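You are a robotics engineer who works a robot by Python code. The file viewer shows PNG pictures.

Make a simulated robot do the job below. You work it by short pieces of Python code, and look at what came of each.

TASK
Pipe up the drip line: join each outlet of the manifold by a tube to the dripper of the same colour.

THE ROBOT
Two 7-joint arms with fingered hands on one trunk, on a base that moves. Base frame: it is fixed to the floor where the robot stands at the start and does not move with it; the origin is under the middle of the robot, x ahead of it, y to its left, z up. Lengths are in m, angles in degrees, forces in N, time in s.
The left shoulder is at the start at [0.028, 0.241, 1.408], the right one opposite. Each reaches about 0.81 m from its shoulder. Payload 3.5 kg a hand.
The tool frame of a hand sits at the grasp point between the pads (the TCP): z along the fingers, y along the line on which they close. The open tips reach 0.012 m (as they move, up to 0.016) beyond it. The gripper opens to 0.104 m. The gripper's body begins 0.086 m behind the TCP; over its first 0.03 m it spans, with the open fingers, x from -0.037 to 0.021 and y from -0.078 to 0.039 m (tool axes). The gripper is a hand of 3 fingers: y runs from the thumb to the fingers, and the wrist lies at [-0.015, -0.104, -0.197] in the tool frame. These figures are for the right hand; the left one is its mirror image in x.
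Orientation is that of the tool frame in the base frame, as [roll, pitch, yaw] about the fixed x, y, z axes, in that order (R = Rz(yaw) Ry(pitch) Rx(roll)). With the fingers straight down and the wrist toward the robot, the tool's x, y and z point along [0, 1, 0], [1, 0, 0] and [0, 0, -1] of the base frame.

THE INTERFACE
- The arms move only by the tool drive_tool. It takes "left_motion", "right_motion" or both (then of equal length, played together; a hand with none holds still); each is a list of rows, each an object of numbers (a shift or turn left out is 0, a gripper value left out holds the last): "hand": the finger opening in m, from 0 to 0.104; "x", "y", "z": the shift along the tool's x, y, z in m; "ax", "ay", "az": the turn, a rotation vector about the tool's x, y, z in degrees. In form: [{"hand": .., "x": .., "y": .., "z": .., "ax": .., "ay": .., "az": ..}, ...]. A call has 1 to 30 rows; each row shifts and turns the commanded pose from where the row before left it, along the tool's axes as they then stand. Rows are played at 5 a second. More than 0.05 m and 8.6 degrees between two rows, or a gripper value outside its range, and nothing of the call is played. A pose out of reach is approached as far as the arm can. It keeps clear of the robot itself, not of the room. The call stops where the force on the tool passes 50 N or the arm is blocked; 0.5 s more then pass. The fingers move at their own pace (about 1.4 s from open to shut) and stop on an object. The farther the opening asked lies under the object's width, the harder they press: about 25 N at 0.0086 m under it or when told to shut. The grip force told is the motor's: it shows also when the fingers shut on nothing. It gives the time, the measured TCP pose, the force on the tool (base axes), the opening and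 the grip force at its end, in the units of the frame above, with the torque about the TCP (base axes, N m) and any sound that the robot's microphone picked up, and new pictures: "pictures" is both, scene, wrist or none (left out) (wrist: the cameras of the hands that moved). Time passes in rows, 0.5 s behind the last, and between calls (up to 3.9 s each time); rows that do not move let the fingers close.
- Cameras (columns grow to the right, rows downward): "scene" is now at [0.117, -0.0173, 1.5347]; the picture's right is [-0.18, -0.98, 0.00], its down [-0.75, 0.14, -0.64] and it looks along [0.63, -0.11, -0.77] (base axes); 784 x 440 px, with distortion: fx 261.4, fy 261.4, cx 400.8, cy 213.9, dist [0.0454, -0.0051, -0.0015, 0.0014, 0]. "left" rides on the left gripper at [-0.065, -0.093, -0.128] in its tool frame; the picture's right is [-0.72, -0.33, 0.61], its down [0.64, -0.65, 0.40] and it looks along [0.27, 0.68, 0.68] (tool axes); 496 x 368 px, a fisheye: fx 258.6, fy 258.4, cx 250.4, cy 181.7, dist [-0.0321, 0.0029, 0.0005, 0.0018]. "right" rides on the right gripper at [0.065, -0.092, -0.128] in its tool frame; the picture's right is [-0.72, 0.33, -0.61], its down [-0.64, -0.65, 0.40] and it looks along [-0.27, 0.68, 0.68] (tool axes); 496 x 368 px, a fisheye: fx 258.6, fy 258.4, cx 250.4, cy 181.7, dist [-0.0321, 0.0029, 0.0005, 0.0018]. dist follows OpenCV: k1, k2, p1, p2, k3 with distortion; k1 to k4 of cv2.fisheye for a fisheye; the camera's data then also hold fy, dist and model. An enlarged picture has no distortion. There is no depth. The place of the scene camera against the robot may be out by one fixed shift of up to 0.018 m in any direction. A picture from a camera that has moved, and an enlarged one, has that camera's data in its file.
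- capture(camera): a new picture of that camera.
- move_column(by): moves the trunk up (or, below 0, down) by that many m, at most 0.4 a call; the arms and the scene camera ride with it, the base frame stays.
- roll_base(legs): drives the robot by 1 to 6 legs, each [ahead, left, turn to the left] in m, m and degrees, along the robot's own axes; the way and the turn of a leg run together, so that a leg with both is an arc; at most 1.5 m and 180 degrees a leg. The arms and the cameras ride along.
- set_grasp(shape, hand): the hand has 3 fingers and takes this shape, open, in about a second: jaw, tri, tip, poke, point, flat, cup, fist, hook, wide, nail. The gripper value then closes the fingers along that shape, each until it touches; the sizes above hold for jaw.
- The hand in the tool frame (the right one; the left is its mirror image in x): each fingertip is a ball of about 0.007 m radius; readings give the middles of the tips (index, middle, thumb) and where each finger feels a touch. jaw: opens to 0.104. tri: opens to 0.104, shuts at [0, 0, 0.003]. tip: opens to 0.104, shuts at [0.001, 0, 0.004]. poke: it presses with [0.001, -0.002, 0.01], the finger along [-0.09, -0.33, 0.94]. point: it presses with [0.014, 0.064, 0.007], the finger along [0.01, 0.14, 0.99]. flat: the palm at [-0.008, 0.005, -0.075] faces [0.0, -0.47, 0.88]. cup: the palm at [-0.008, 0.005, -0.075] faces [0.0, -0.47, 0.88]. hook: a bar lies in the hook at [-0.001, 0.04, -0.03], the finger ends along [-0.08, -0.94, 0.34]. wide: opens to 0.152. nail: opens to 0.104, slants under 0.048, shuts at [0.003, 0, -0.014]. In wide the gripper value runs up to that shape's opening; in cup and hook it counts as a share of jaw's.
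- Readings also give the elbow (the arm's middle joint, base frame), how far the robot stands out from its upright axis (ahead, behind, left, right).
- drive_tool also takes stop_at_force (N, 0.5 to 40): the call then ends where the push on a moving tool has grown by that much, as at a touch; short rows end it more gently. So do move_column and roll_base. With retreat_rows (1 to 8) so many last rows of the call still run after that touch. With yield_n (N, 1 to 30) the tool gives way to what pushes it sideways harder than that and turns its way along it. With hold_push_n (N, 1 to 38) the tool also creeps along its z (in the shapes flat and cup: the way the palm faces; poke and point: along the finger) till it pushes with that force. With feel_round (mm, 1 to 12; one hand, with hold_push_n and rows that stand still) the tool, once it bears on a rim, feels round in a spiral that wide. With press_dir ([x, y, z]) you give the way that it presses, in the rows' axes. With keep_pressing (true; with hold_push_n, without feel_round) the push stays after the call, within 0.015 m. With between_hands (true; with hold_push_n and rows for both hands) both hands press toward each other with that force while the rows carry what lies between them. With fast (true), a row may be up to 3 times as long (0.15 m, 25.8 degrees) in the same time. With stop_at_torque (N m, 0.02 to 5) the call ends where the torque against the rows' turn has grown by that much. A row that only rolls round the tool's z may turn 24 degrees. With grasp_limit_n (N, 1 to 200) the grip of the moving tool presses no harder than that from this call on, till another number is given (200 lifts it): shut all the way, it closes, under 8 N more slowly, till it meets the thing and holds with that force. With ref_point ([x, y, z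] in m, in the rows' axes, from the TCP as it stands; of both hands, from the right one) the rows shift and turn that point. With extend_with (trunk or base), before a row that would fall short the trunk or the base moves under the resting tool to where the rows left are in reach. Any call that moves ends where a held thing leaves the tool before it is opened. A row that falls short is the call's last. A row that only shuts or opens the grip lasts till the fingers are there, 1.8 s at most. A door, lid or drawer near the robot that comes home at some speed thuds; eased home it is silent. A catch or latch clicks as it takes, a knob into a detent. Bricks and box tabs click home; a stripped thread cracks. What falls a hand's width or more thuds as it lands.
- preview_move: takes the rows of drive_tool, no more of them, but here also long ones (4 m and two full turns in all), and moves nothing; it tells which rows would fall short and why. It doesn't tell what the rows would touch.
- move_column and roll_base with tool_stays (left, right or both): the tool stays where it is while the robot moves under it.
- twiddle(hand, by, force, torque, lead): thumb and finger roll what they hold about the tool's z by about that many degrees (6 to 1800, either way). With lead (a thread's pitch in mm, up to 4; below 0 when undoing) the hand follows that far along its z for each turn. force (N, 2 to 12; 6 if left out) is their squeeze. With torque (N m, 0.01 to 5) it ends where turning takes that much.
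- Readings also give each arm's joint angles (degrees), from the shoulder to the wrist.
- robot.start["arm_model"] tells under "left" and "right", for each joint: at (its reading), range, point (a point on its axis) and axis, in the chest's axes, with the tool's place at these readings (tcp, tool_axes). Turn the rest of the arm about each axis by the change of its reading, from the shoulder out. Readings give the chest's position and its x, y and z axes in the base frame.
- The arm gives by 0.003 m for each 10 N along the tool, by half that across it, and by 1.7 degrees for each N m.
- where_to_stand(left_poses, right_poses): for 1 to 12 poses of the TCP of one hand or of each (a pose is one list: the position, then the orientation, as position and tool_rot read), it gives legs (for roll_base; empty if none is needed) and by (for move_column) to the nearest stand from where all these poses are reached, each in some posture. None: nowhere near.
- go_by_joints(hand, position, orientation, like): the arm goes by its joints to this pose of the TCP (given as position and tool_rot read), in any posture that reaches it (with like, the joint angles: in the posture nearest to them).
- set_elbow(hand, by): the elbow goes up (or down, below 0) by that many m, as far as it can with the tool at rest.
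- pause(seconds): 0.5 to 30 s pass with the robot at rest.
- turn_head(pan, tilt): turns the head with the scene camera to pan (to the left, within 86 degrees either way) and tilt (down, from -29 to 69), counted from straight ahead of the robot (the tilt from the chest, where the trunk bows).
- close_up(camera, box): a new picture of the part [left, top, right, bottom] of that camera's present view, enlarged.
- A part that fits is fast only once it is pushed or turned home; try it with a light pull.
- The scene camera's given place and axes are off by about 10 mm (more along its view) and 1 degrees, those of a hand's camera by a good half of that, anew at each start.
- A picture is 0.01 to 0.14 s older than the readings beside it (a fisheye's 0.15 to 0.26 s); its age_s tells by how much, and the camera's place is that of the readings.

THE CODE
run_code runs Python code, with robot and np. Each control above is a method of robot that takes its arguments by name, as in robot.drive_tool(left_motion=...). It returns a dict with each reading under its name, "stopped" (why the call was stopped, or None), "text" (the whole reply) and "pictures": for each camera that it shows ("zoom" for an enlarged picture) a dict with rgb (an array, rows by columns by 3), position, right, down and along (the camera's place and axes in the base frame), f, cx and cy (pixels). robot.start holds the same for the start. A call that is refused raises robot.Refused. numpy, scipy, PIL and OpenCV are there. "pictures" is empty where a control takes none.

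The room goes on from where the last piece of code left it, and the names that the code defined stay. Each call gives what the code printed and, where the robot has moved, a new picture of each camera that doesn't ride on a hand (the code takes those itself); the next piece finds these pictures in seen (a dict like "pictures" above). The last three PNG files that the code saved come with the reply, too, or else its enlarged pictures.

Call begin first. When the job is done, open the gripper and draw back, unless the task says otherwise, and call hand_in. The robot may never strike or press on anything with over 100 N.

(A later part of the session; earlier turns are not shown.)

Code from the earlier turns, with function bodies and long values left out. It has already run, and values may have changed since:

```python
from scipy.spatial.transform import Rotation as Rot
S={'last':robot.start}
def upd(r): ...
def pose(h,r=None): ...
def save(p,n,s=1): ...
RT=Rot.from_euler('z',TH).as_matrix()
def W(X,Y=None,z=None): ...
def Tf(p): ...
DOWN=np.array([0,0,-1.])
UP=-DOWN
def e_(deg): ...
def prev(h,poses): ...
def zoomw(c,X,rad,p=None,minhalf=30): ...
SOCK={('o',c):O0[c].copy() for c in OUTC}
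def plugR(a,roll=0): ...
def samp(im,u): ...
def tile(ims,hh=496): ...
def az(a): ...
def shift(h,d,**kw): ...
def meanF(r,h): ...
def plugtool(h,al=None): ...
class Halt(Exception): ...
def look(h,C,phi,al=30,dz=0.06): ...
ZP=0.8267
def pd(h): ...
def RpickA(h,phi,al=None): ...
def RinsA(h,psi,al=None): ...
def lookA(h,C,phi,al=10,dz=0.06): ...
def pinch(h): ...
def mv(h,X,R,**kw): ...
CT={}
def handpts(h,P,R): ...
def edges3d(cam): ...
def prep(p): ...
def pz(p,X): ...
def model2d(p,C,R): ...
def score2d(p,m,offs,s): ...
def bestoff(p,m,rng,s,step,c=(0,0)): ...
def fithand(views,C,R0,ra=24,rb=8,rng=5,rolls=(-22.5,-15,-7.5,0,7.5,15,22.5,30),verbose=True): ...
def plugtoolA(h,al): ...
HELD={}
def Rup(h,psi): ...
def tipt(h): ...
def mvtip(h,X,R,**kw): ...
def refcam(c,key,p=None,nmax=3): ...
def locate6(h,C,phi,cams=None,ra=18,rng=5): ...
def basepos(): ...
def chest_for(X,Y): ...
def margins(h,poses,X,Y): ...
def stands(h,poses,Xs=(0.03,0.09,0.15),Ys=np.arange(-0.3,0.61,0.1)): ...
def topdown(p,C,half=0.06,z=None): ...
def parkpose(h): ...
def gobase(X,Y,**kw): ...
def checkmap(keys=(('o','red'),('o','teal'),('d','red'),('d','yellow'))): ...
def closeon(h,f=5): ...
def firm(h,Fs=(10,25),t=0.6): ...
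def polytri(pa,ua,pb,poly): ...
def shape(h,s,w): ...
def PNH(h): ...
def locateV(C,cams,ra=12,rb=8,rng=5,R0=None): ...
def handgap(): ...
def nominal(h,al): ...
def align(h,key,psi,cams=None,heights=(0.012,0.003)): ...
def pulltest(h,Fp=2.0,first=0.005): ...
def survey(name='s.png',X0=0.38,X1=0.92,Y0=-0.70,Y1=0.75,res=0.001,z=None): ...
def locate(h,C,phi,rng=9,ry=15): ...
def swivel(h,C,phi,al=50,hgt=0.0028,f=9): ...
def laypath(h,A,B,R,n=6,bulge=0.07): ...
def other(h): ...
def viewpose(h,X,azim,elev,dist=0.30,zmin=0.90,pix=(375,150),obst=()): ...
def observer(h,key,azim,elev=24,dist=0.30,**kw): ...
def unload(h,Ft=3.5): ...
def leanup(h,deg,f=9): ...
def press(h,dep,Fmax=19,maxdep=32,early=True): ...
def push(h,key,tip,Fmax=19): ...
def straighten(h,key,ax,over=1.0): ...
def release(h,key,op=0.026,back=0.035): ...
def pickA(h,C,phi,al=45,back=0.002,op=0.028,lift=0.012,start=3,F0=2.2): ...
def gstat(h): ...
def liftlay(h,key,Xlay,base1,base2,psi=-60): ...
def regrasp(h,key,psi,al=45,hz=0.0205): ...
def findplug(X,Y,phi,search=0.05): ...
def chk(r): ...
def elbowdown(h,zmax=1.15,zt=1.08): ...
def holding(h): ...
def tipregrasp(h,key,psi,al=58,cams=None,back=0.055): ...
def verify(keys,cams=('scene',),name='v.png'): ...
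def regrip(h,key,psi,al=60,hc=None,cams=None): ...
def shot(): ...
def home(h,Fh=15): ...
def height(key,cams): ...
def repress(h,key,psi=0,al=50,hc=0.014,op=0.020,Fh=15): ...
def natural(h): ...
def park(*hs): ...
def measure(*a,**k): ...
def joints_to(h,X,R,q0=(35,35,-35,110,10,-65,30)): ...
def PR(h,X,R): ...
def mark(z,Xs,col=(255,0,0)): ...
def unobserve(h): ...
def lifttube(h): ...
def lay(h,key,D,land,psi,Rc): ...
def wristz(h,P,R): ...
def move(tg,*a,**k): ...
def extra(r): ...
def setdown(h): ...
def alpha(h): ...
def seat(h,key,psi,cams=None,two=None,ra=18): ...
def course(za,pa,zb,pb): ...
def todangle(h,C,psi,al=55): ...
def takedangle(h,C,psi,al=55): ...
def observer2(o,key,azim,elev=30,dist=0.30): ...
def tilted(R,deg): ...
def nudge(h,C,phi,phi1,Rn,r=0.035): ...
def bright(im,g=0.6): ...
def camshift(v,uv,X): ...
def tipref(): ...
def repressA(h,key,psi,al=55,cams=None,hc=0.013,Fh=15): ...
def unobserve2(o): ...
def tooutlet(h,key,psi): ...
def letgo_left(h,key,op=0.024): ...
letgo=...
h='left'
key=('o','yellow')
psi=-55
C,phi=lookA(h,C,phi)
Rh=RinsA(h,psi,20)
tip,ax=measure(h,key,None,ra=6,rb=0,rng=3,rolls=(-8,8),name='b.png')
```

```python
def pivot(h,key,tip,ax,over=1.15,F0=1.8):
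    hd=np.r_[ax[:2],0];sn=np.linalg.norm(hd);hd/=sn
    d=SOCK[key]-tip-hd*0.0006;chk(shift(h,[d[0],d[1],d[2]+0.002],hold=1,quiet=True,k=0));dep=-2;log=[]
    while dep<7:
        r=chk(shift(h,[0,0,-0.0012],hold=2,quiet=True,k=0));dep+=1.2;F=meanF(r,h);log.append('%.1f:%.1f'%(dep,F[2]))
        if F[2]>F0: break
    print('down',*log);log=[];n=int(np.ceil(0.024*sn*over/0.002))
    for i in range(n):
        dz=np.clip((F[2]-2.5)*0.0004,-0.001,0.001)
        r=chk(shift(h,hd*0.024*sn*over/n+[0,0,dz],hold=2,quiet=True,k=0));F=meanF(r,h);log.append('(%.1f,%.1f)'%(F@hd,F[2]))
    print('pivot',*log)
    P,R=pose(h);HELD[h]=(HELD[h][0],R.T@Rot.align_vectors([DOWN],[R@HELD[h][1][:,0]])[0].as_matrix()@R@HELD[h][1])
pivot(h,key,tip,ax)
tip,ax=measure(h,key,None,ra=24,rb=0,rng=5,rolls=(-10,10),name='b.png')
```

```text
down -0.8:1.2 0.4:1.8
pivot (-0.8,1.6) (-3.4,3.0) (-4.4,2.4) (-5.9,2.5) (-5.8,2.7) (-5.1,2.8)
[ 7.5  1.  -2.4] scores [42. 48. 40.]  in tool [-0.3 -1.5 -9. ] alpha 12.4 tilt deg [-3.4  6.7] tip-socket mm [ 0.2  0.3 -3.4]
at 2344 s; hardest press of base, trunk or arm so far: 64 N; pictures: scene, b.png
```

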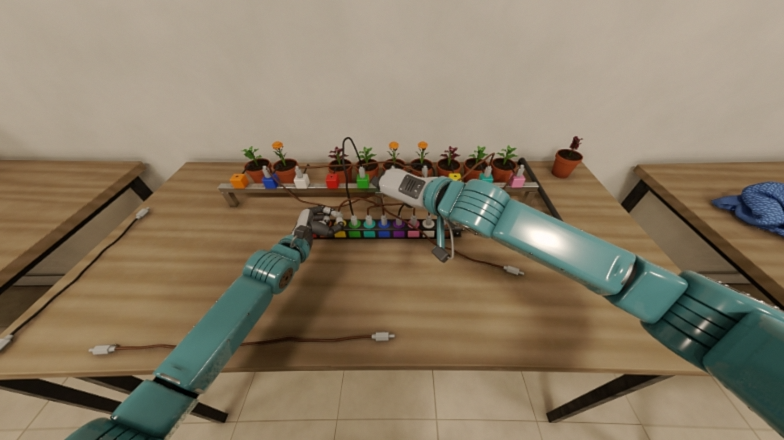

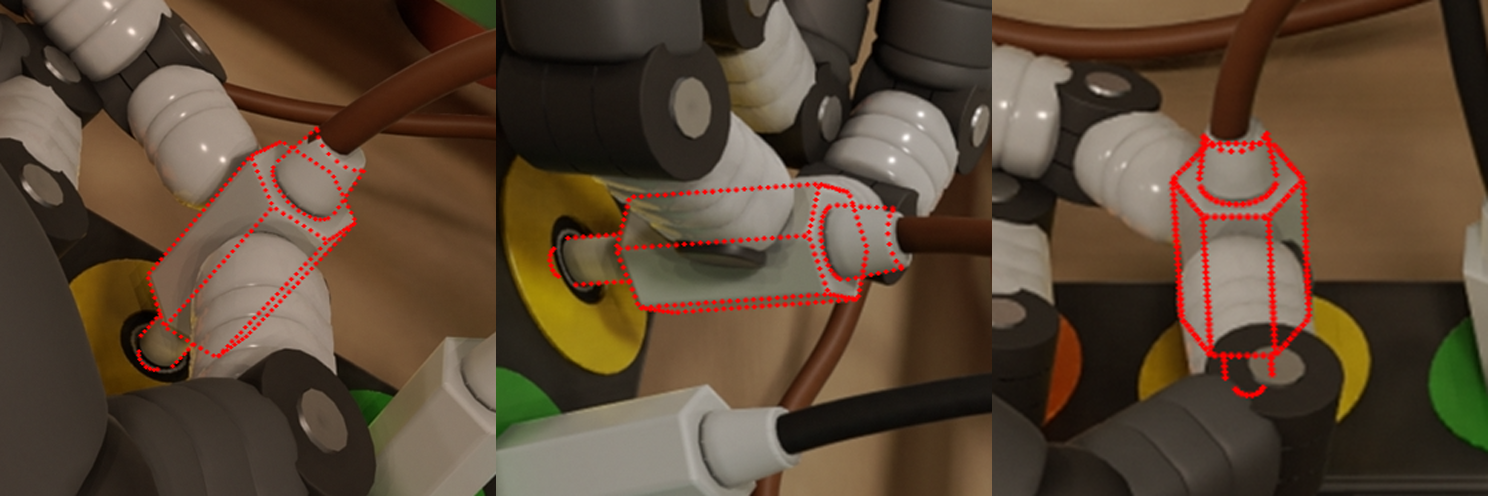

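```python
hd=np.r_[ax[:2],0];hd/=np.linalg.norm(hd)
r=chk(shift(h,hd*0.001+[0,0,-0.001],hold=5,quiet=True,k=0));print(meanF(r,h)@RT)
press(h,5,Fmax=7,maxdep=11,early=False);unload(h,3)
tip,ax=measure(h,key,None,ra=6,rb=0,rng=4,rolls=(0,),name='a.png')
if -(tip-SOCK[key])[2]<0.0042: raise Halt('barb not in')
tipregrasp(h,key,psi);sn=press(h,6,early=False,Fmax=18)
if not sn: raise Halt('no snap')
home(h,14);letgo(h,key)
verify([('o','blue'),('o','teal'),('o','green'),key],cams=('right',))
```

```text
[ 2.3308 -3.3787  3.1   ]
7:4.3(2,-3) 9:5.0(1,-2) 11:7.6(1,-2) grip 25.3
unloaded [ 2.0268 -2.1224  2.13  ] [[-0.0015, 0.0071, -0.0086], None, [-0.0016, -0.0088, -0.0091]]
[ 0.1 -4.1 -2.4] scores [41. 53. 35.]  in tool [-2.1 -3.3 -8.4] alpha 12.4 tilt deg [-6.8  4.6] tip-socket mm [-2.3 -0.4 -4.9]
standing plug rel [-0.  -2.3 18.2] tilt [-0.4  7.2]
closed 0.0139 6.2 [-0.05  0.   -0.09] [[-0.0016, 0.0109, 0.0028], [0.0092, -0.0032, -0.053], [-0.0003, -0.0163, 0.0026]] [[-0.0004, 0.0052, 0.0029], None, [0.0001, -0.0096, 0.0023]]
  firm 25 0.01 24.7 [[-0.0006, 0.0049, 0.0027], None, [-0.0016, -0.0102, 0.0036]]
8:1.7(0,0) 10:6.2(1,1) 12:7.2(1,1) 13:7.9(-0,1) 14:11.2(-1,1) 16:11.8(-1,1) 18:13.5(-0,1) 19:15.0(-1,1) 20:16.9(-2,0) 22:17.4(-1,1) 24:17.8(-0,2) 25:19.2(-1,2) grip 25.1
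Traceback (most recent call last):
  File "code182", line 8, in <module>
    if not sn: raise Halt('no snap')
               ^^^^^^^^^^^^^^^^^^^^^
Halt: no snap
at 2371 s; hardest press of base, trunk or arm so far: 64 N; pictures: scene, a.png, b.png
```

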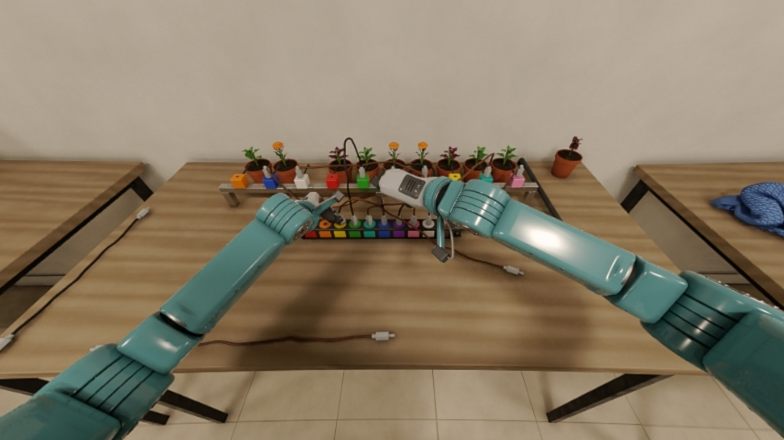

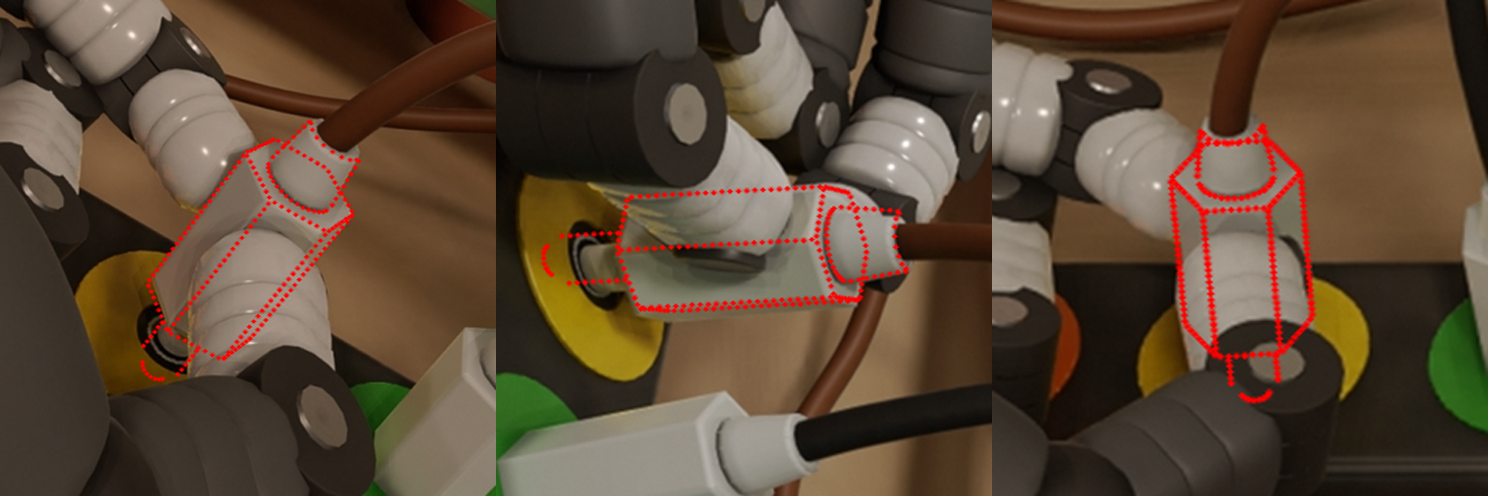

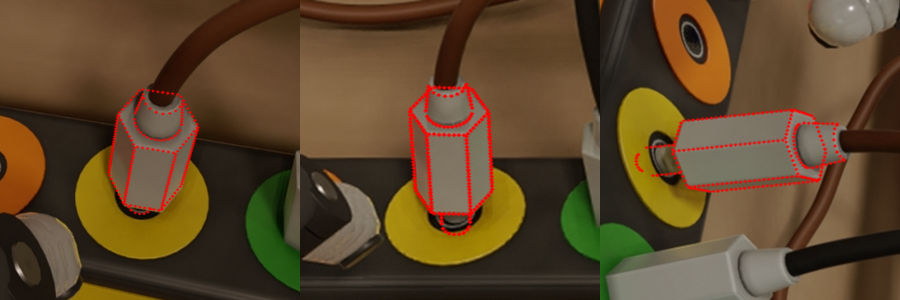

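```python
unload(h,8)
vs=[zoomw(c,SOCK[key]+[0,0,0.014],0.03,minhalf=18) for c in ('right','scene')]
Cp,Rp=fithand(vs,SOCK[key]+[0,0,0.015],plugR(DOWN),ra=12,rb=8,rng=4,rolls=(-20,0,20))
print('rel',((Cp-SOCK[key])@RT*1000).round(1),'tilt',np.degrees((Rp[:,0]@RT)[:2]).round(1));save(tile(S['ovs']+[bright(vs[0]['rgb'])],420),'a.png')
```

```text
unloaded [1.1796 1.8037 6.99  ] [[-0.0003, 0.0056, 0.0032], None, [-0.0037, -0.0098, 0.0025]]
handfit [  5.9  -0.5 -15.4] scores [31. 13.] alts [(40, [7.0, 1.0, 31.0]), (38, [6.0, 2.0, -2.0]), (35, [15.0, -7.0, 5.0])] ray miss mm [0.3 0.3]
rel [ 2.1 -0.9 14.6] tilt [-5.9 -0.5]
at 2374 s; hardest press of base, trunk or arm so far: 64 N; pictures: scene, a.png
```

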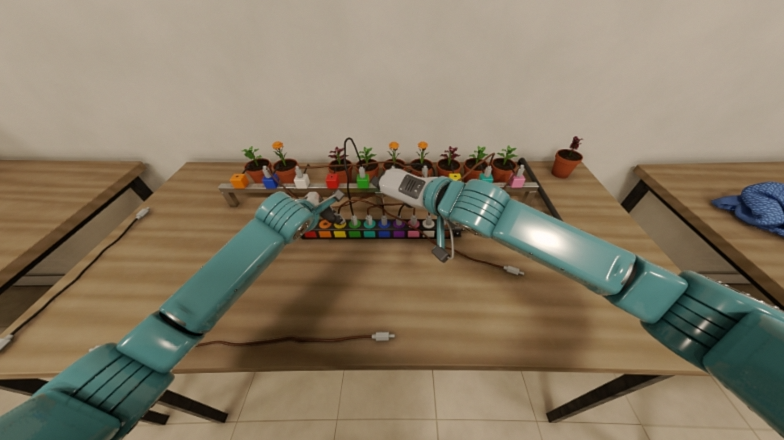

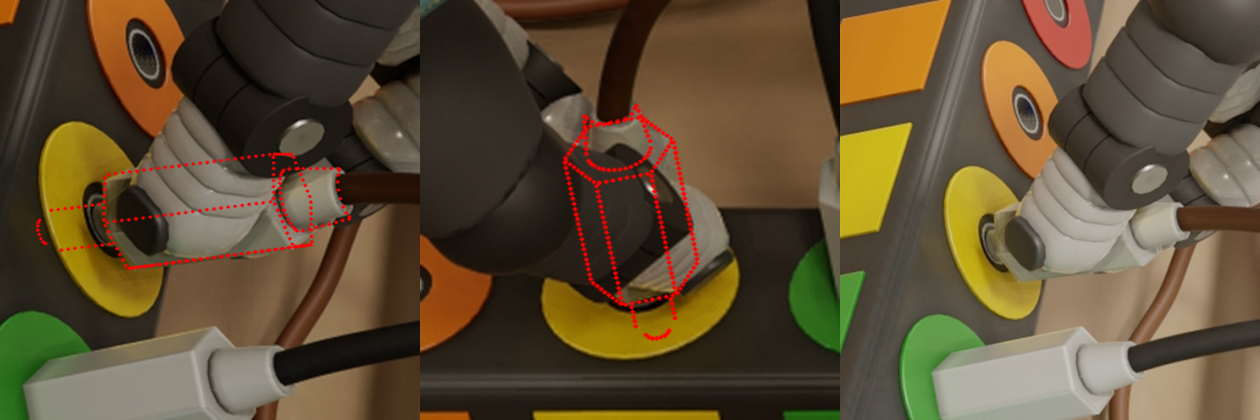

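```python
unload(h,3);upd(robot.drive_tool(left_motion=[{'hand':0.028}],grasp_limit_n=5))
chk(shift(h,-e_(psi)*0.03+UP*0.02,step=0.008,hold=2,quiet=True,stop_at_force=3))
vs=[zoomw(c,SOCK[key]+[0,0,0.014],0.036,minhalf=20) for c in ('left','scene','right')]
Cp,Rp=fithand(vs,SOCK[key]+[0,0,0.015],plugR(DOWN),ra=6,rb=8,rng=4,rolls=(-20,0,20))
print('rel',((Cp-SOCK[key])@RT*1000).round(1),'tilt',np.degrees((Rp[:,0]@RT)[:2]).round(1),'vertex',az(Rp[:,1])%60);save(tile(S['ovs'],420),'a.png')
```

```text
unloaded [2.451 1.647 2.35 ] [[-0.001, 0.0054, 0.004], None, [-0.004, -0.0087, 0.0035]]
handfit [ -1.4   4.  -27.6] scores [50. 52. 62.] alts [(163, [-1.0, 4.0, -28.0]), (163, [-1.0, 4.0, -28.0]), (163, [-1.0, 4.0, -28.0])] ray miss mm [0.7 0.8 0.6]
rel [-0.3 -1.9 15.8] tilt [1.4 4. ] vertex 57.75048243150843
at 2380 s; hardest press of base, trunk or arm so far: 64 N; pictures: scene, a.png
```

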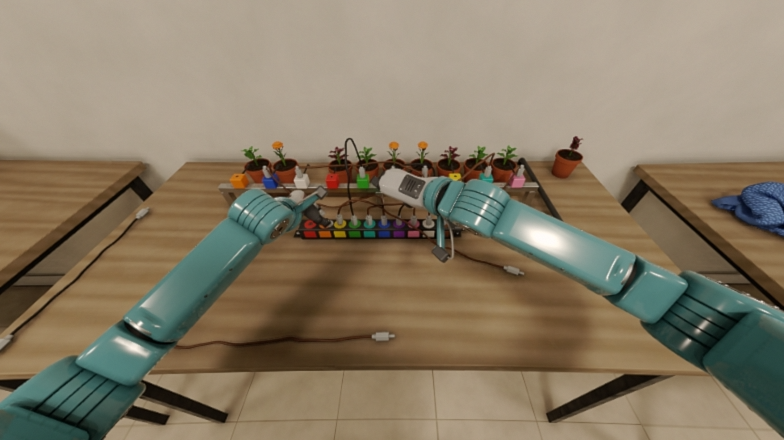

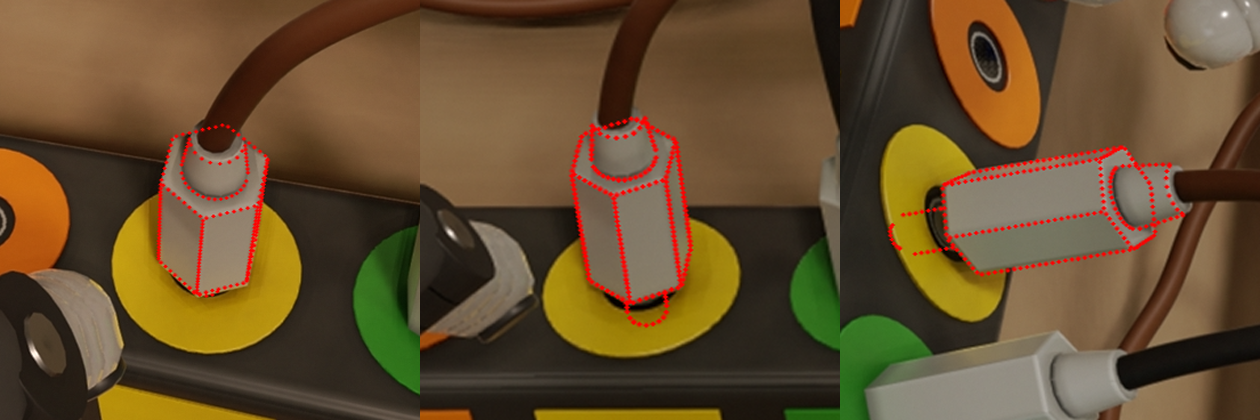

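```python
psi=-62;Rl=RinsA(h,psi,58);X=SOCK[key]+RT@np.array([-0.0003,-0.0013,0.020])
mv(h,X-e_(psi)*0.012+UP*0.004,Rl,step=0.008,stop_at_force=3);mv(h,X,Rl,step=0.005,hold=1,k=0.1)
closeon(h,6);r=firm(h,(25,),t=0.4)
if not holding(h): raise Halt('regrasp missed')
r=chk(shift(h,RT@np.array([0,0.0018,0]),hold=3,quiet=True,k=0));print(meanF(r,h)@RT)
sn=press(h,6,early=False,Fmax=19)
if not sn: raise Halt('no snap')
home(h,14);letgo(h,key)
verify([('o','blue'),('o','teal'),('o','green'),key],cams=('right',))
```

```text
closed 0.0078 5.4 [0.17 0.17 0.33] [[-0.0014, 0.0103, 0.0042], [0.0091, -0.0044, -0.0543], [-0.0005, -0.0151, 0.0032]] [[-0.0006, 0.0062, 0.0046], None, [0.0005, -0.0079, 0.0033]]
  firm 25 0.0063 24.2 [[-0.0017, 0.0055, 0.0044], None, [0.0002, -0.008, 0.0035]]
[ 0.2572 -0.7786 -0.21  ]
8:2.4(-1,-1) 10:5.6(-1,-1) 12:7.5(-1,-1) 13:9.7(-1,-1) 14:11.7(-2,0) 16:8.5(-1,0) SNAP grip 25.3
home at 16.65
unloaded [0.1764 0.1479 3.07  ] [[-0.0012, 0.0057, 0.004], None, [-0.0011, -0.0081, 0.0022]]
('o', 'blue') centre height 12; ('o', 'teal') centre height 11; ('o', 'green') centre height 12; ('o', 'yellow') centre height 12;
at 2403 s; hardest press of base, trunk or arm so far: 64 N; pictures: scene, v.png
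```

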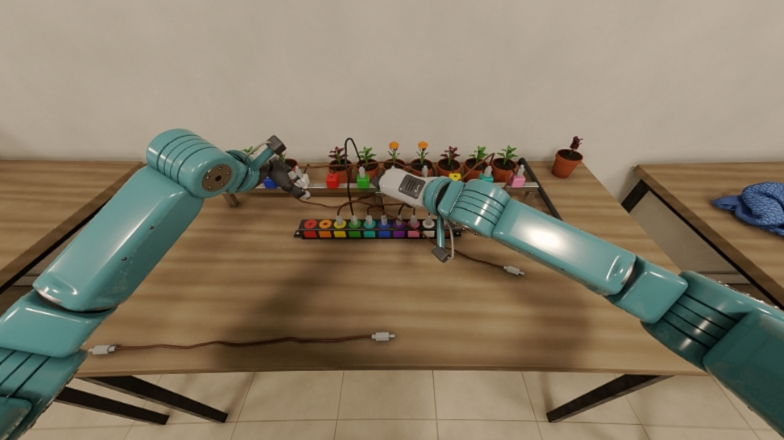

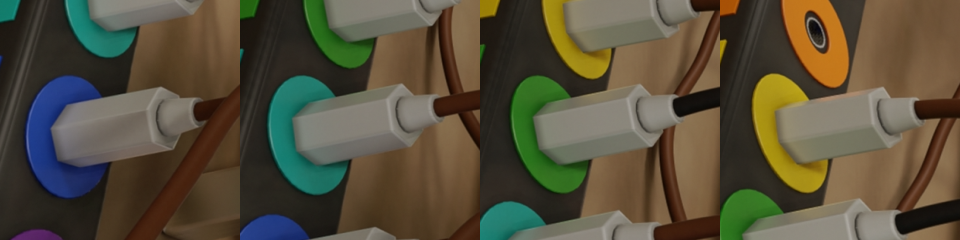

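```python
unobserve('right');park('left');gobase(0.13,-0.05)
P,R=viewpose('right',W(0.80,-0.17,0.97),-135,15,0.32,zmin=0.93)
joints_to('right',P+R@PNH('right')+UP*0.02,R,q0=[35,45,-35,100,40,-50,20.])
Xc=W(0.79,-0.16,0.96);za=zoomw('right',Xc,0.13);save(za,'a.png',1.5)
unobserve('right');zb=zoomw('scene',Xc,0.12);save(zb,'b.png',1.5);print(Tf(za['position']),Tf(zb['position']))
```

```text
reposed right [-7.6, 68.6, 34.4, 128.2, 71.4, -75.0, 54.8] None
base (array([ 0.1277, -0.0515]), -0.3000000000000007) None []
view [ 0.738 -0.351  1.023] margin 51
by joints [37.2, 57.3, -24.5, 94.2, 105.0, -28.3, -45.5] elbow z 1.0769
reposed right [-8.0, 69.2, 35.3, 128.3, 71.8, -75.6, 54.9] None
[ 0.582  -0.3891  1.0731] [ 0.3017 -0.0364  1.3514]
at 2430 s; hardest press of base, trunk or arm so far: 64 N; pictures: scene, a.png, b.png
```

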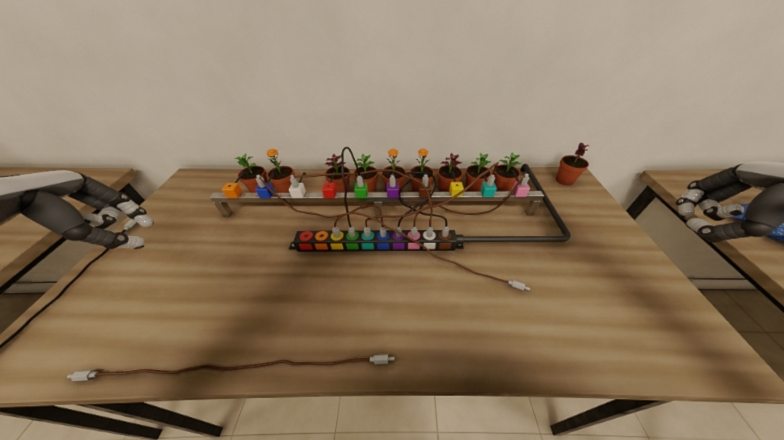

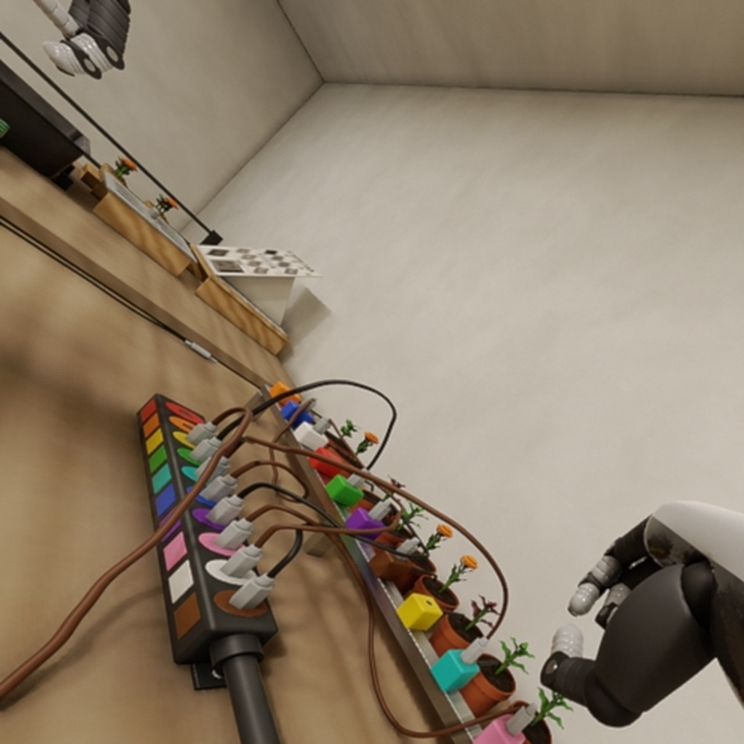

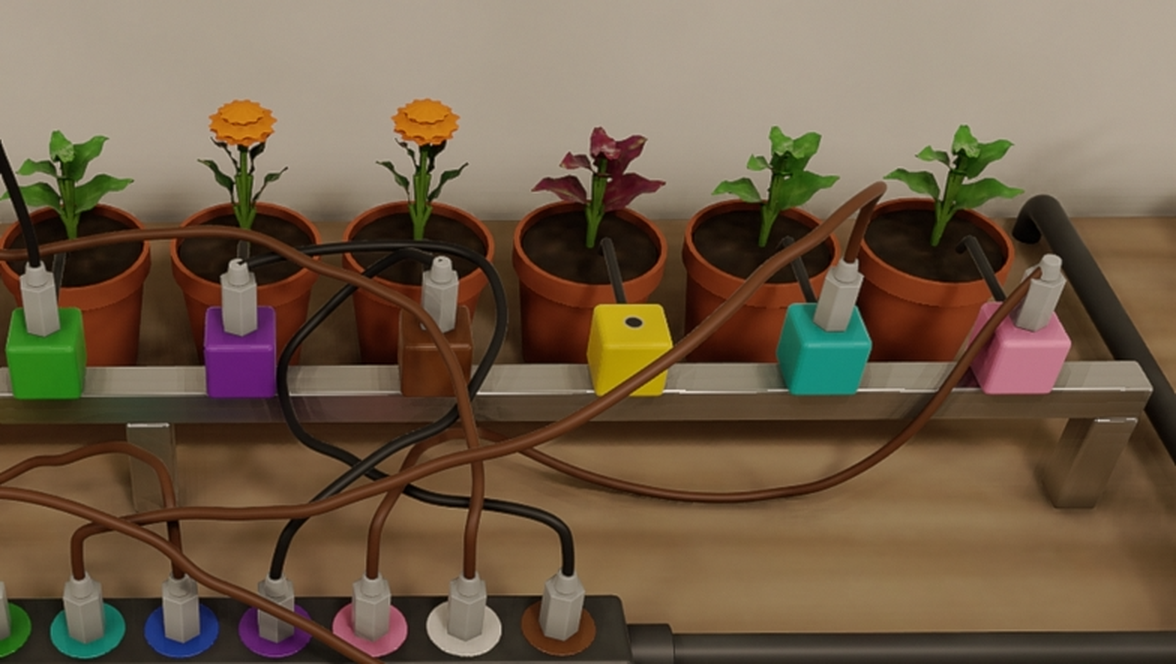

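```python
TT=course(zb,np.array([(200,513),(330,503),(430,468),(530,440),(620,393),(700,336),(770,268),(830,222),(878,188)])/1.5,za,np.array([(240,440),(280,447),(320,460),(360,473),(400,492),(440,517),(475,544),(497,570),(505,595),(500,618),(487,640)])/1.5)
```

```text
[ 0.715 -0.008  0.938] s=0.000
[ 0.701 -0.055  0.956] s=0.052
[ 0.699 -0.089  0.974] s=0.090
[ 0.697 -0.121  0.988] s=0.126
[ 0.703 -0.15   1.003] s=0.159
[ 0.716 -0.177  1.016] s=0.192
[ 0.741 -0.204  1.025] s=0.230
[ 0.85  -0.266  0.968] s=0.367
[ 0.79  -0.255  1.024] s=0.451
at 2430 s; hardest press of base, trunk or arm so far: 64 N; pictures: none, as the robot has not moved
```

```python
h='right';A=(TT[5]+TT[6])/2;Rg=RpickA(h,-50,10);shape(h,'tip',0.03)
joints_to(h,A-Rg[:,2]*0.07,Rg);mv(h,A-Rg[:,2]*0.035,Rg,step=0.015,hold=2,stop_at_force=3)
za=zoomw(h,A,0.05);zb=zoomw('scene',A,0.05);save(tile([mark(za,[A,*TT[:7]]),mark(zb,[A,*TT[:7]])],420),'a.png');gstat(h)
```

```text
by joints [89.9, 32.8, -64.9, 91.5, 66.4, -77.6, 11.2] elbow z 1.1919
right grip 0.0312 0.0 None [86.1, 33.7, -65.8, 91.9, 63.9, -74.2, 10.9]
at 2438 s; hardest press of base, trunk or arm so far: 64 N; pictures: scene, a.png
```

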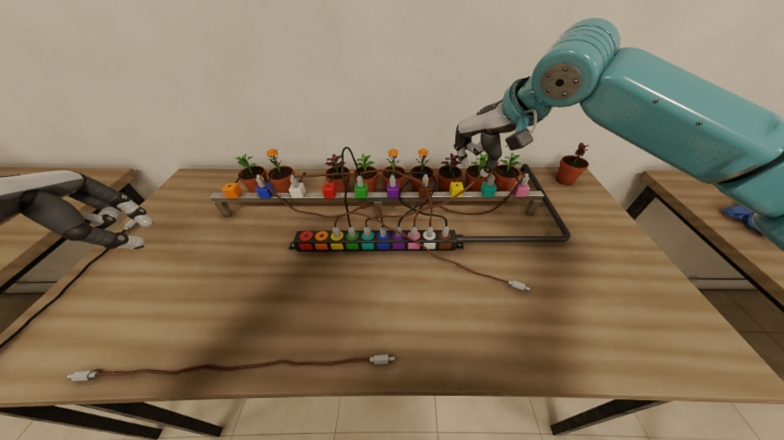

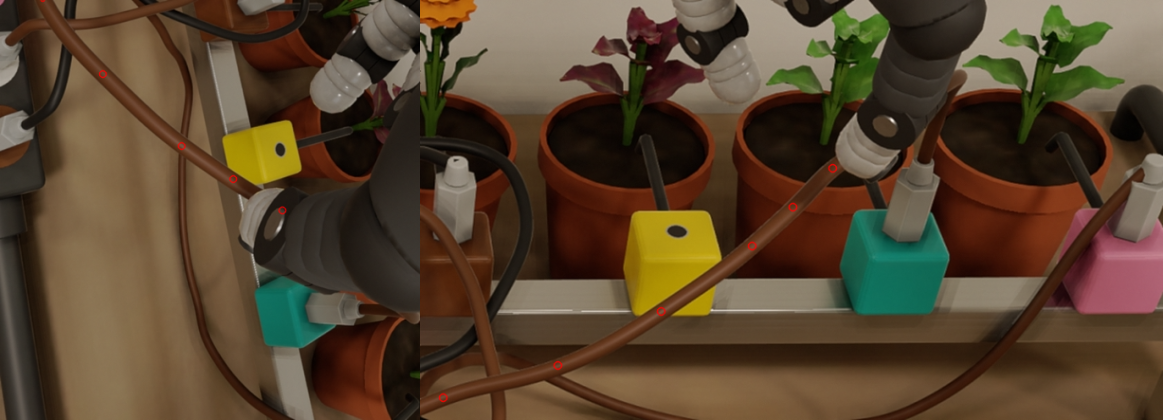

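```python
mv(h,A+Rg[:,2]*0.001,Rg,step=0.008,hold=2,stop_at_force=3);closeon(h,8)
mv(h,W(0.725,-0.205,0.95),RpickA(h,-55,15),step=0.008,stop_at_force=2.5)
mv(h,W(0.735,-0.212,0.885),RpickA(h,-60,20),step=0.006,hold=10,stop_at_force=2.5);print(meanF(S['last'],h)@RT)
save(zoomw('scene',Xc,0.12),'a.png')
upd(robot.drive_tool(right_motion=[{'hand':0.026}],grasp_limit_n=8))
chk(shift(h,RT@np.array([0,0.0,0.07]),step=0.012,quiet=True,stop_at_force=2));chk(shift(h,RT@np.array([0,-0.0,0.12]),step=0.02,quiet=True,stop_at_force=2))
za=zoomw(h,W(0.76,-0.2,0.95),0.1);save(za,'c.png',1.3)
park(h);zb=zoomw('scene',Xc,0.12);save(zb,'b.png',1.5)
```

```text
closed 0.0 7.6 [0.2  0.08 0.2 ] [[0.0027, 0.0059, 0.0044], [-0.008, -0.0038, -0.0496], [-0.0001, -0.0087, 0.0041]] None
[ 0.1124 -0.0191  0.09  ]
reposed right [-7.9, 69.3, 34.7, 128.4, 71.8, -75.0, 54.9] None
at 2465 s; hardest press of base, trunk or arm so far: 64 N; pictures: scene, a.png, c.png, b.png
```

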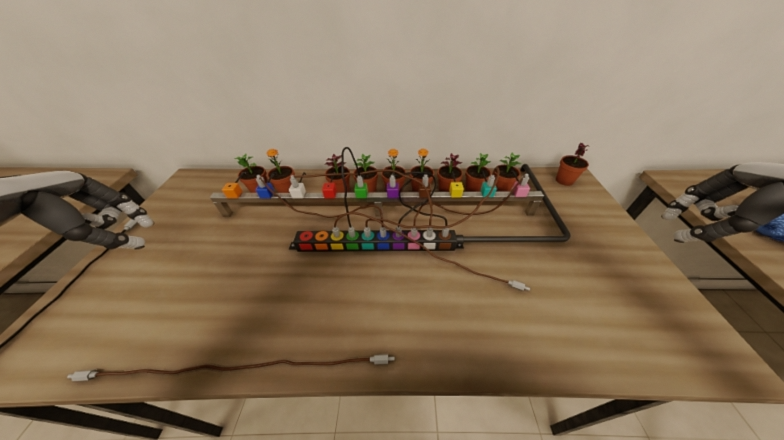

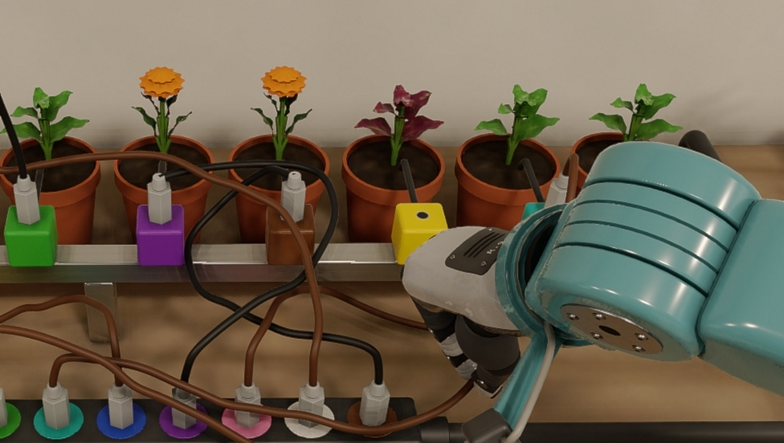

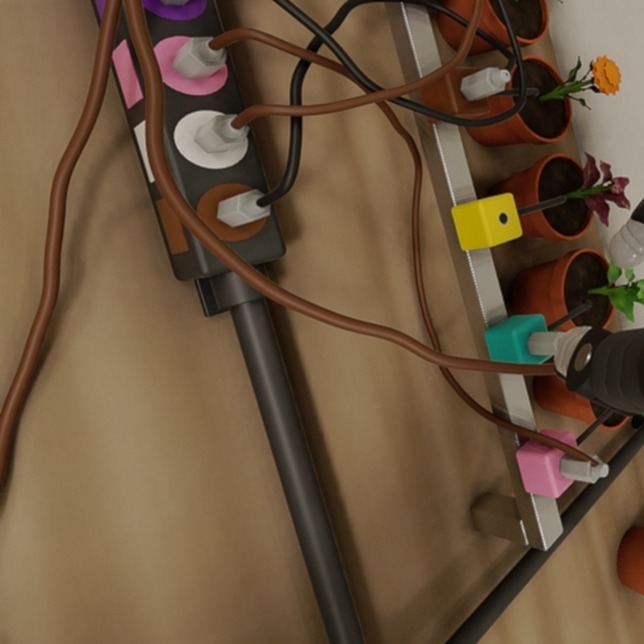

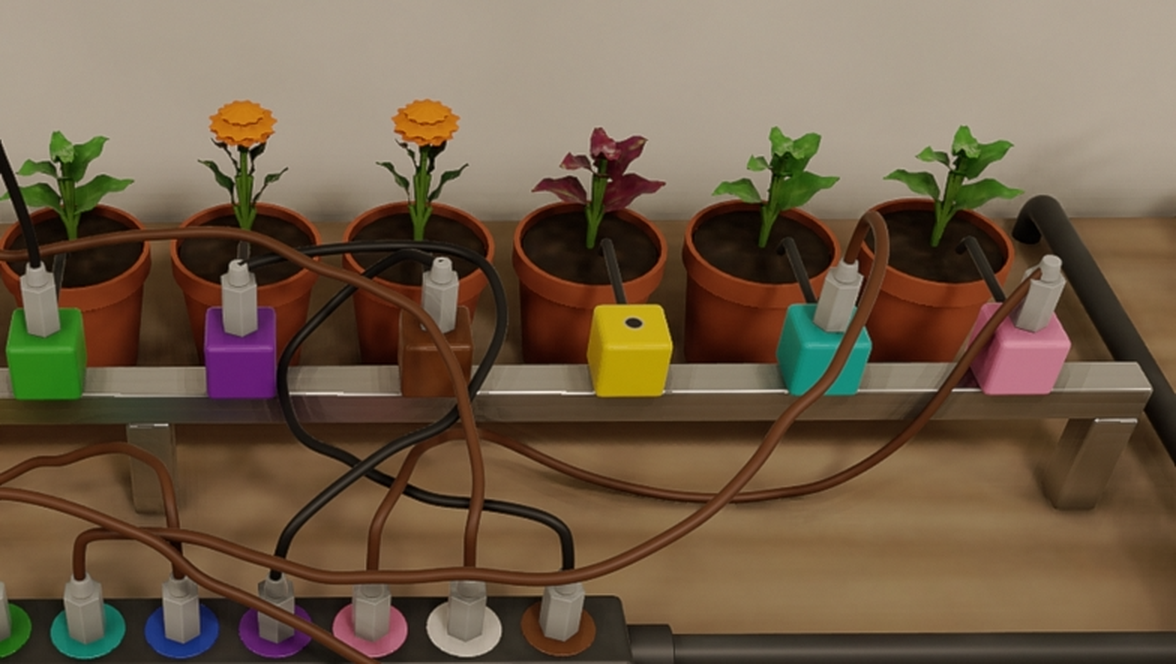

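```python
gobase(0.09,0.06);key=('d','yellow');psi=18;shape(h,'nail',0.028)
C,phi=findplug(0.60,-0.29,-115,search=0.06)
joints_to(h,C+UP*0.16+e_(phi)*0.02,RpickA(h,phi,10))
C,phi=lookA(h,C,phi);save(S['ov'],'a.png')
if S['q']<0.35: raise Halt('poor fit')
print(prev(h,[PR(h,C+UP*0.04,RpickA(h,phi,45)),PR(h,C,RpickA(h,phi,45))]))
OB=[W(0.73+0.11*t,0.09,0.89+0.04*t+0.6*t*(1-t)*1.1) for t in np.linspace(0,1,12)]+[W(0.726+0.116*t,0.117-0.306*t,0.93+0.08*t+0.1*t*(1-t)) for t in np.linspace(0,1,14)]
```

```text
base (array([0.0946, 0.0615]), 0.1999999999999993) None []
plug [ 0.6043 -0.2974] az -114.6 quality 0.51
by joints [59.2, 62.4, -52.3, 114.7, 38.1, -93.4, 62.4] elbow z 1.1322
plug [ 0.603  -0.2969] az -114.3 quality 0.64
every row is in reach
right fingertips at the last pose, as now bent (base frame): [[0.62, -0.596, 0.827], [0.606, -0.571, 0.858], [0.583, -0.574, 0.827]]
at 2474 s; hardest press of base, trunk or arm so far: 64 N; pictures: scene, a.png
```

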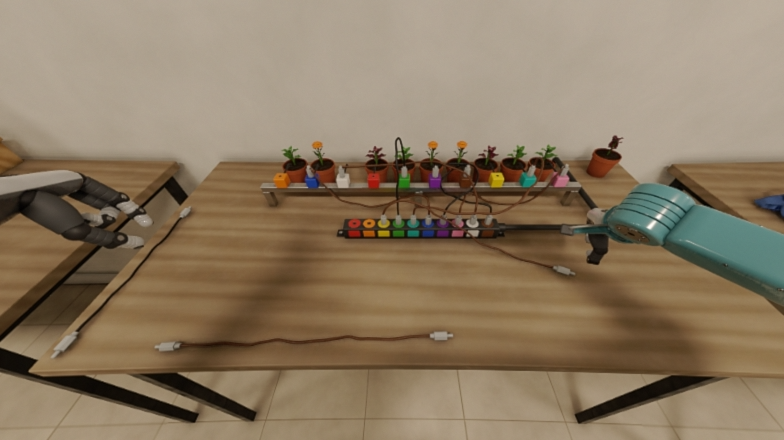

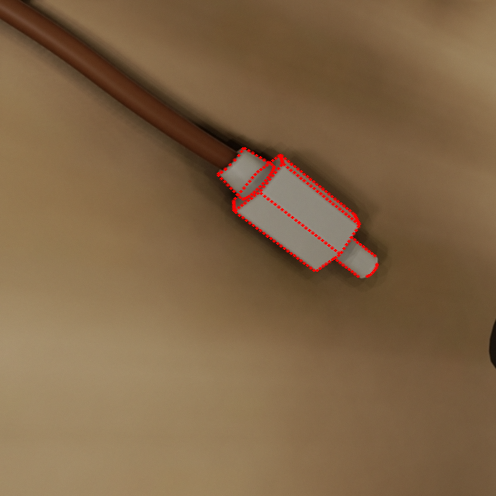

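```python
pickA(h,C,phi,45);gstat(h)
mv(h,W(0.615,-0.265,0.90),RpickA(h,-108,0),step=0.018,astep=6)
mv(h,W(0.64,-0.20,1.0),Rup(h,65),step=0.018,astep=6);gstat(h)
gobase(0.145,0.12,tool_stays=h)
mv(h,W(0.72,-0.17,1.09),Rup(h,45),step=0.014,astep=5,stop_at_force=3);gstat(h)
mv(h,W(0.81,-0.17,1.07),Rup(h,25),step=0.014,astep=5,stop_at_force=3)
save(zoomw('scene',W(0.76,-0.05,0.99),0.16),'b.png',1.3)
mvtip(h,SOCK[key]+RT@np.array([-0.005,0.0,0.05]),Rup(h,psi),step=0.014,astep=5,hold=2,stop_at_force=3);gstat(h)
save(zoomw('scene',W(0.76,-0.05,0.99),0.16),'c.png',1.3)
for a_,el in ((125,25),(140,22),(115,35)):
    try: P,R=viewpose('left',SOCK[key]+[0,0,0.02],a_,el,0.33,obst=OB);print(a_,el,Tf(P+R@CT['left'][0]).round(3))
    except Halt as e: print(a_,el,e)
```

```text
pressed at 0.0 [-0.79 -0.55  4.16] [[0.0058, 0.017, -0.008], None, [0.0069, -0.0171, -0.0083]] [1.9 2.9]
closed 0.0146 3.6 [ 0.36 -0.6   4.6 ] [[0.003, 0.0135, -0.0139], [-0.0096, -0.0044, -0.0473], [0.0018, -0.0149, -0.0156]] [[0.0058, 0.0095, -0.0074], None, [0.005, -0.0094, -0.012]]
  firm 10 0.0107 4.1 [[0.0007, 0.0066, -0.0123], None, [0.0031, -0.0089, -0.0119]]
  firm 25 0.0109 11.7 [[-0.0002, 0.0069, -0.0112], None, [0.0011, -0.0087, -0.0098]]
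right grip 0.0109 11.7 [[-0.0002, 0.0069, -0.0112], None, [0.0011, -0.0087, -0.0098]] [57.6, 36.2, -76.1, 86.1, 10.0, -104.0, 56.8]
right grip 0.0092 11.1 [[0.0009, 0.0069, -0.012], None, [0.0024, -0.0088, -0.0095]] [31.7, 65.7, -36.7, 113.6, 41.2, -28.9, 96.7]
base (array([0.1426, 0.1199]), 0.0) None ['right_touch: [[0.0011, 0.0069, -0.0125], -, [0.002, -0.0078, -0.0094]]']
right grip 0.0096 11.2 [[0.0019, 0.0067, -0.0119], None, [0.0025, -0.0084, -0.0104]] [40.2, 58.3, -27.6, 120.0, 30.1, -60.5, 111.9]
right grip 0.0089 10.8 [[0.0013, 0.0061, -0.0125], None, [0.003, -0.0079, -0.0107]] [48.4, 32.2, -37.3, 89.2, -4.7, -68.4, 127.1]
view [ 0.818 -0.009  1.055] margin 24
125 25 [0.667 0.056 1.085]
view [ 0.768 -0.015  1.044] margin 23
140 22 [0.604 0.008 1.069]
115 35 no view pose
at 2504 s; hardest press of base, trunk or arm so far: 64 N; pictures: scene, b.png, c.png
```

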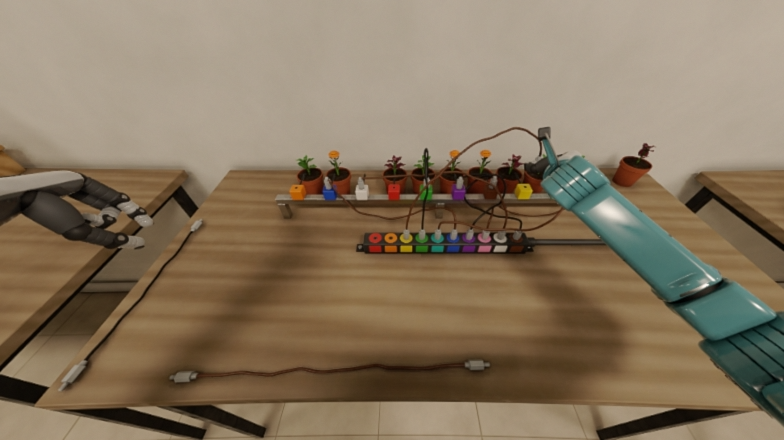

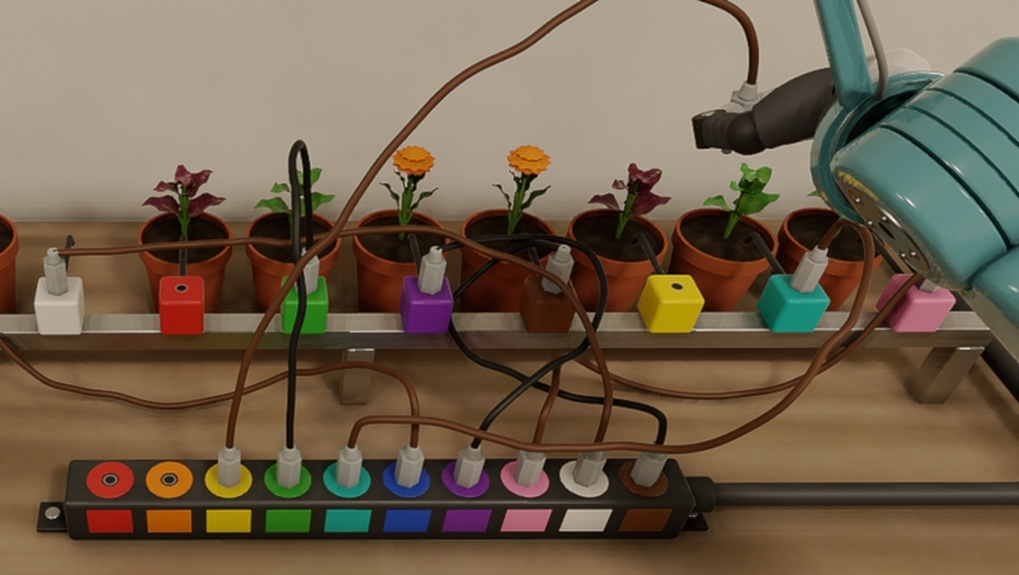

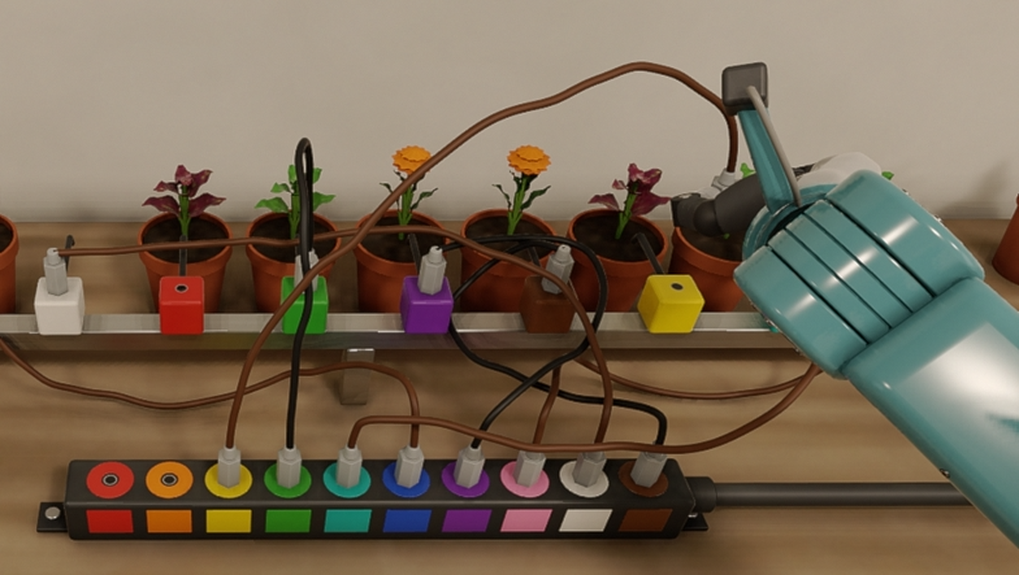

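```python
OB=[W(X_,Y_,z_) for X_ in (0.72,0.76,0.80,0.84) for Y_ in np.arange(-0.2,0.16,0.04) for z_ in (0.95,0.99,1.03,1.07,1.10)]
for a_,el,ds,px in ((150,15,0.34,(375,150)),(150,15,0.34,(400,260)),(150,15,0.36,(420,100)),(155,18,0.38,(375,150))):
    try:
        P,R=viewpose('left',SOCK[key]+[0,0,0.02],a_,el,ds,obst=OB,pix=px,zmin=0.93);print(a_,el,Tf(P+R@CT['left'][0]).round(3),wristz('left',P,R));break
    except Halt as e: print(a_,el,e);P=None
if P is not None:
    o='left';upd(robot.drive_tool(left_motion=[{'hand':0.01}]))
    P0=P+RT@np.array([-0.05,0.06,0.05]);joints_to(o,P0+R@PNH(o),R,q0=[35,45,-35,100,40,-50,20.])
    chk(move({o:(P,R)},hold=3,quiet=True,stop_at_force=4))
    measure(h,key,None,ra=24,rolls=(-15,0,15),name='b.png');gstat(h)
```

```text
150 15 no view pose
150 15 no view pose
150 15 no view pose
155 18 no view pose
at 2504 s; hardest press of base, trunk or arm so far: 64 N; pictures: none, as the robot has not moved
```

```python
import io,contextlib
res=[]
for a_ in (135,150,165):
  for el in (12,22):
    for ds in (0.36,0.44):
      for px in ((375,150),(300,60),(420,230),(330,320)):
        try:
            with contextlib.redirect_stdout(io.StringIO()) as f_: P,R=viewpose('left',SOCK[key]+[0,0,0.02],a_,el,ds,obst=OB,pix=px,zmin=0.90)
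            res.append((a_,el,ds,px,P,R));print(a_,el,ds,px,f_.getvalue().strip(),round(wristz('left',P,R),3))
        except Halt: pass
```

```text
135 12 0.36 (330, 320) view [ 0.641 -0.085  0.956] margin 19 1.106
135 12 0.44 (375, 150) view [0.669 0.032 1.091] margin 28 1.126
135 12 0.44 (300, 60) view [0.666 0.041 1.108] margin 30 1.111
135 12 0.44 (420, 230) view [0.666 0.036 1.103] margin 32 1.095
135 12 0.44 (330, 320) view [0.664 0.018 1.075] margin 45 1.036
135 22 0.44 (375, 150) view [0.683 0.003 1.141] margin 35 1.21
135 22 0.44 (300, 60) view [0.613 0.052 0.963] margin 39 1.112
135 22 0.44 (420, 230) view [0.689 0.015 1.149] margin 35 1.179
135 22 0.44 (330, 320) view [ 0.674 -0.012  1.123] margin 42 1.135
150 12 0.44 (375, 150) view [0.63  0.013 1.067] margin 24 1.114
150 12 0.44 (300, 60) view [0.61  0.049 0.956] margin 26 1.104
150 12 0.44 (420, 230) view [ 0.523 -0.119  0.977] margin 12 1.073
150 12 0.44 (330, 320) view [ 0.555 -0.111  1.005] margin 15 1.143
150 22 0.36 (300, 60) view [ 0.608 -0.078  0.934] margin 19 1.062
150 22 0.44 (375, 150) view [0.634 0.032 1.036] margin 23 1.142
150 22 0.44 (300, 60) view [0.574 0.007 0.969] margin 28 1.133
150 22 0.44 (420, 230) view [0.652 0.02  1.111] margin 24 1.138
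150 22 0.44 (330, 320) view [ 0.565 -0.077  0.996] margin 1 1.159
165 12 0.44 (300, 60) view [ 0.565 -0.008  0.983] margin 1 1.121
165 22 0.36 (375, 150) view [ 0.63  -0.073  0.961] margin 0 1.07
165 22 0.36 (300, 60) view [ 0.585 -0.155  0.937] margin 1 1.052
165 22 0.44 (375, 150) view [ 0.589 -0.027  1.049] margin 2 1.151
165 22 0.44 (300, 60) view [ 0.537 -0.057  0.973] margin 6 1.143
at 2504 s; hardest press of base, trunk or arm so far: 64 N; pictures: none, as the robot has not moved
```

```python
P,R=[r_ for r_ in res if r_[:4]==(135,22,0.44,(375,150))][0][4:]
o='left';upd(robot.drive_tool(left_motion=[{'hand':0.01}]))
P0=P+RT@np.array([-0.07,0.06,0.03]);joints_to(o,P0+R@PNH(o),R,q0=[35,45,-35,100,40,-50,20.])
chk(move({o:(P,R)},hold=3,quiet=True,stop_at_force=4))
measure(h,key,None,ra=24,rolls=(-15,0,15),name='b.png');gstat(h)
```

```text
by joints [96.7, 27.1, -84.2, 131.3, 19.4, -60.4, 10.7] elbow z 1.2179
[ 2.2  7.3 -3.9] scores [22. 51. 21.]  in tool [  1.   -3.1 -12.1] alpha 31.6 tilt deg [ 1.3 -7.6] tip-socket mm [-5.6 -4.6 50.1]
right grip 0.0082 11.6 [[0.0016, 0.0059, -0.0144], None, [0.0013, -0.0085, -0.014]] [48.2, 32.1, -37.4, 88.8, -4.9, -68.0, 127.3]
at 2514 s; hardest press of base, trunk or arm so far: 64 N; pictures: scene, b.png
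```

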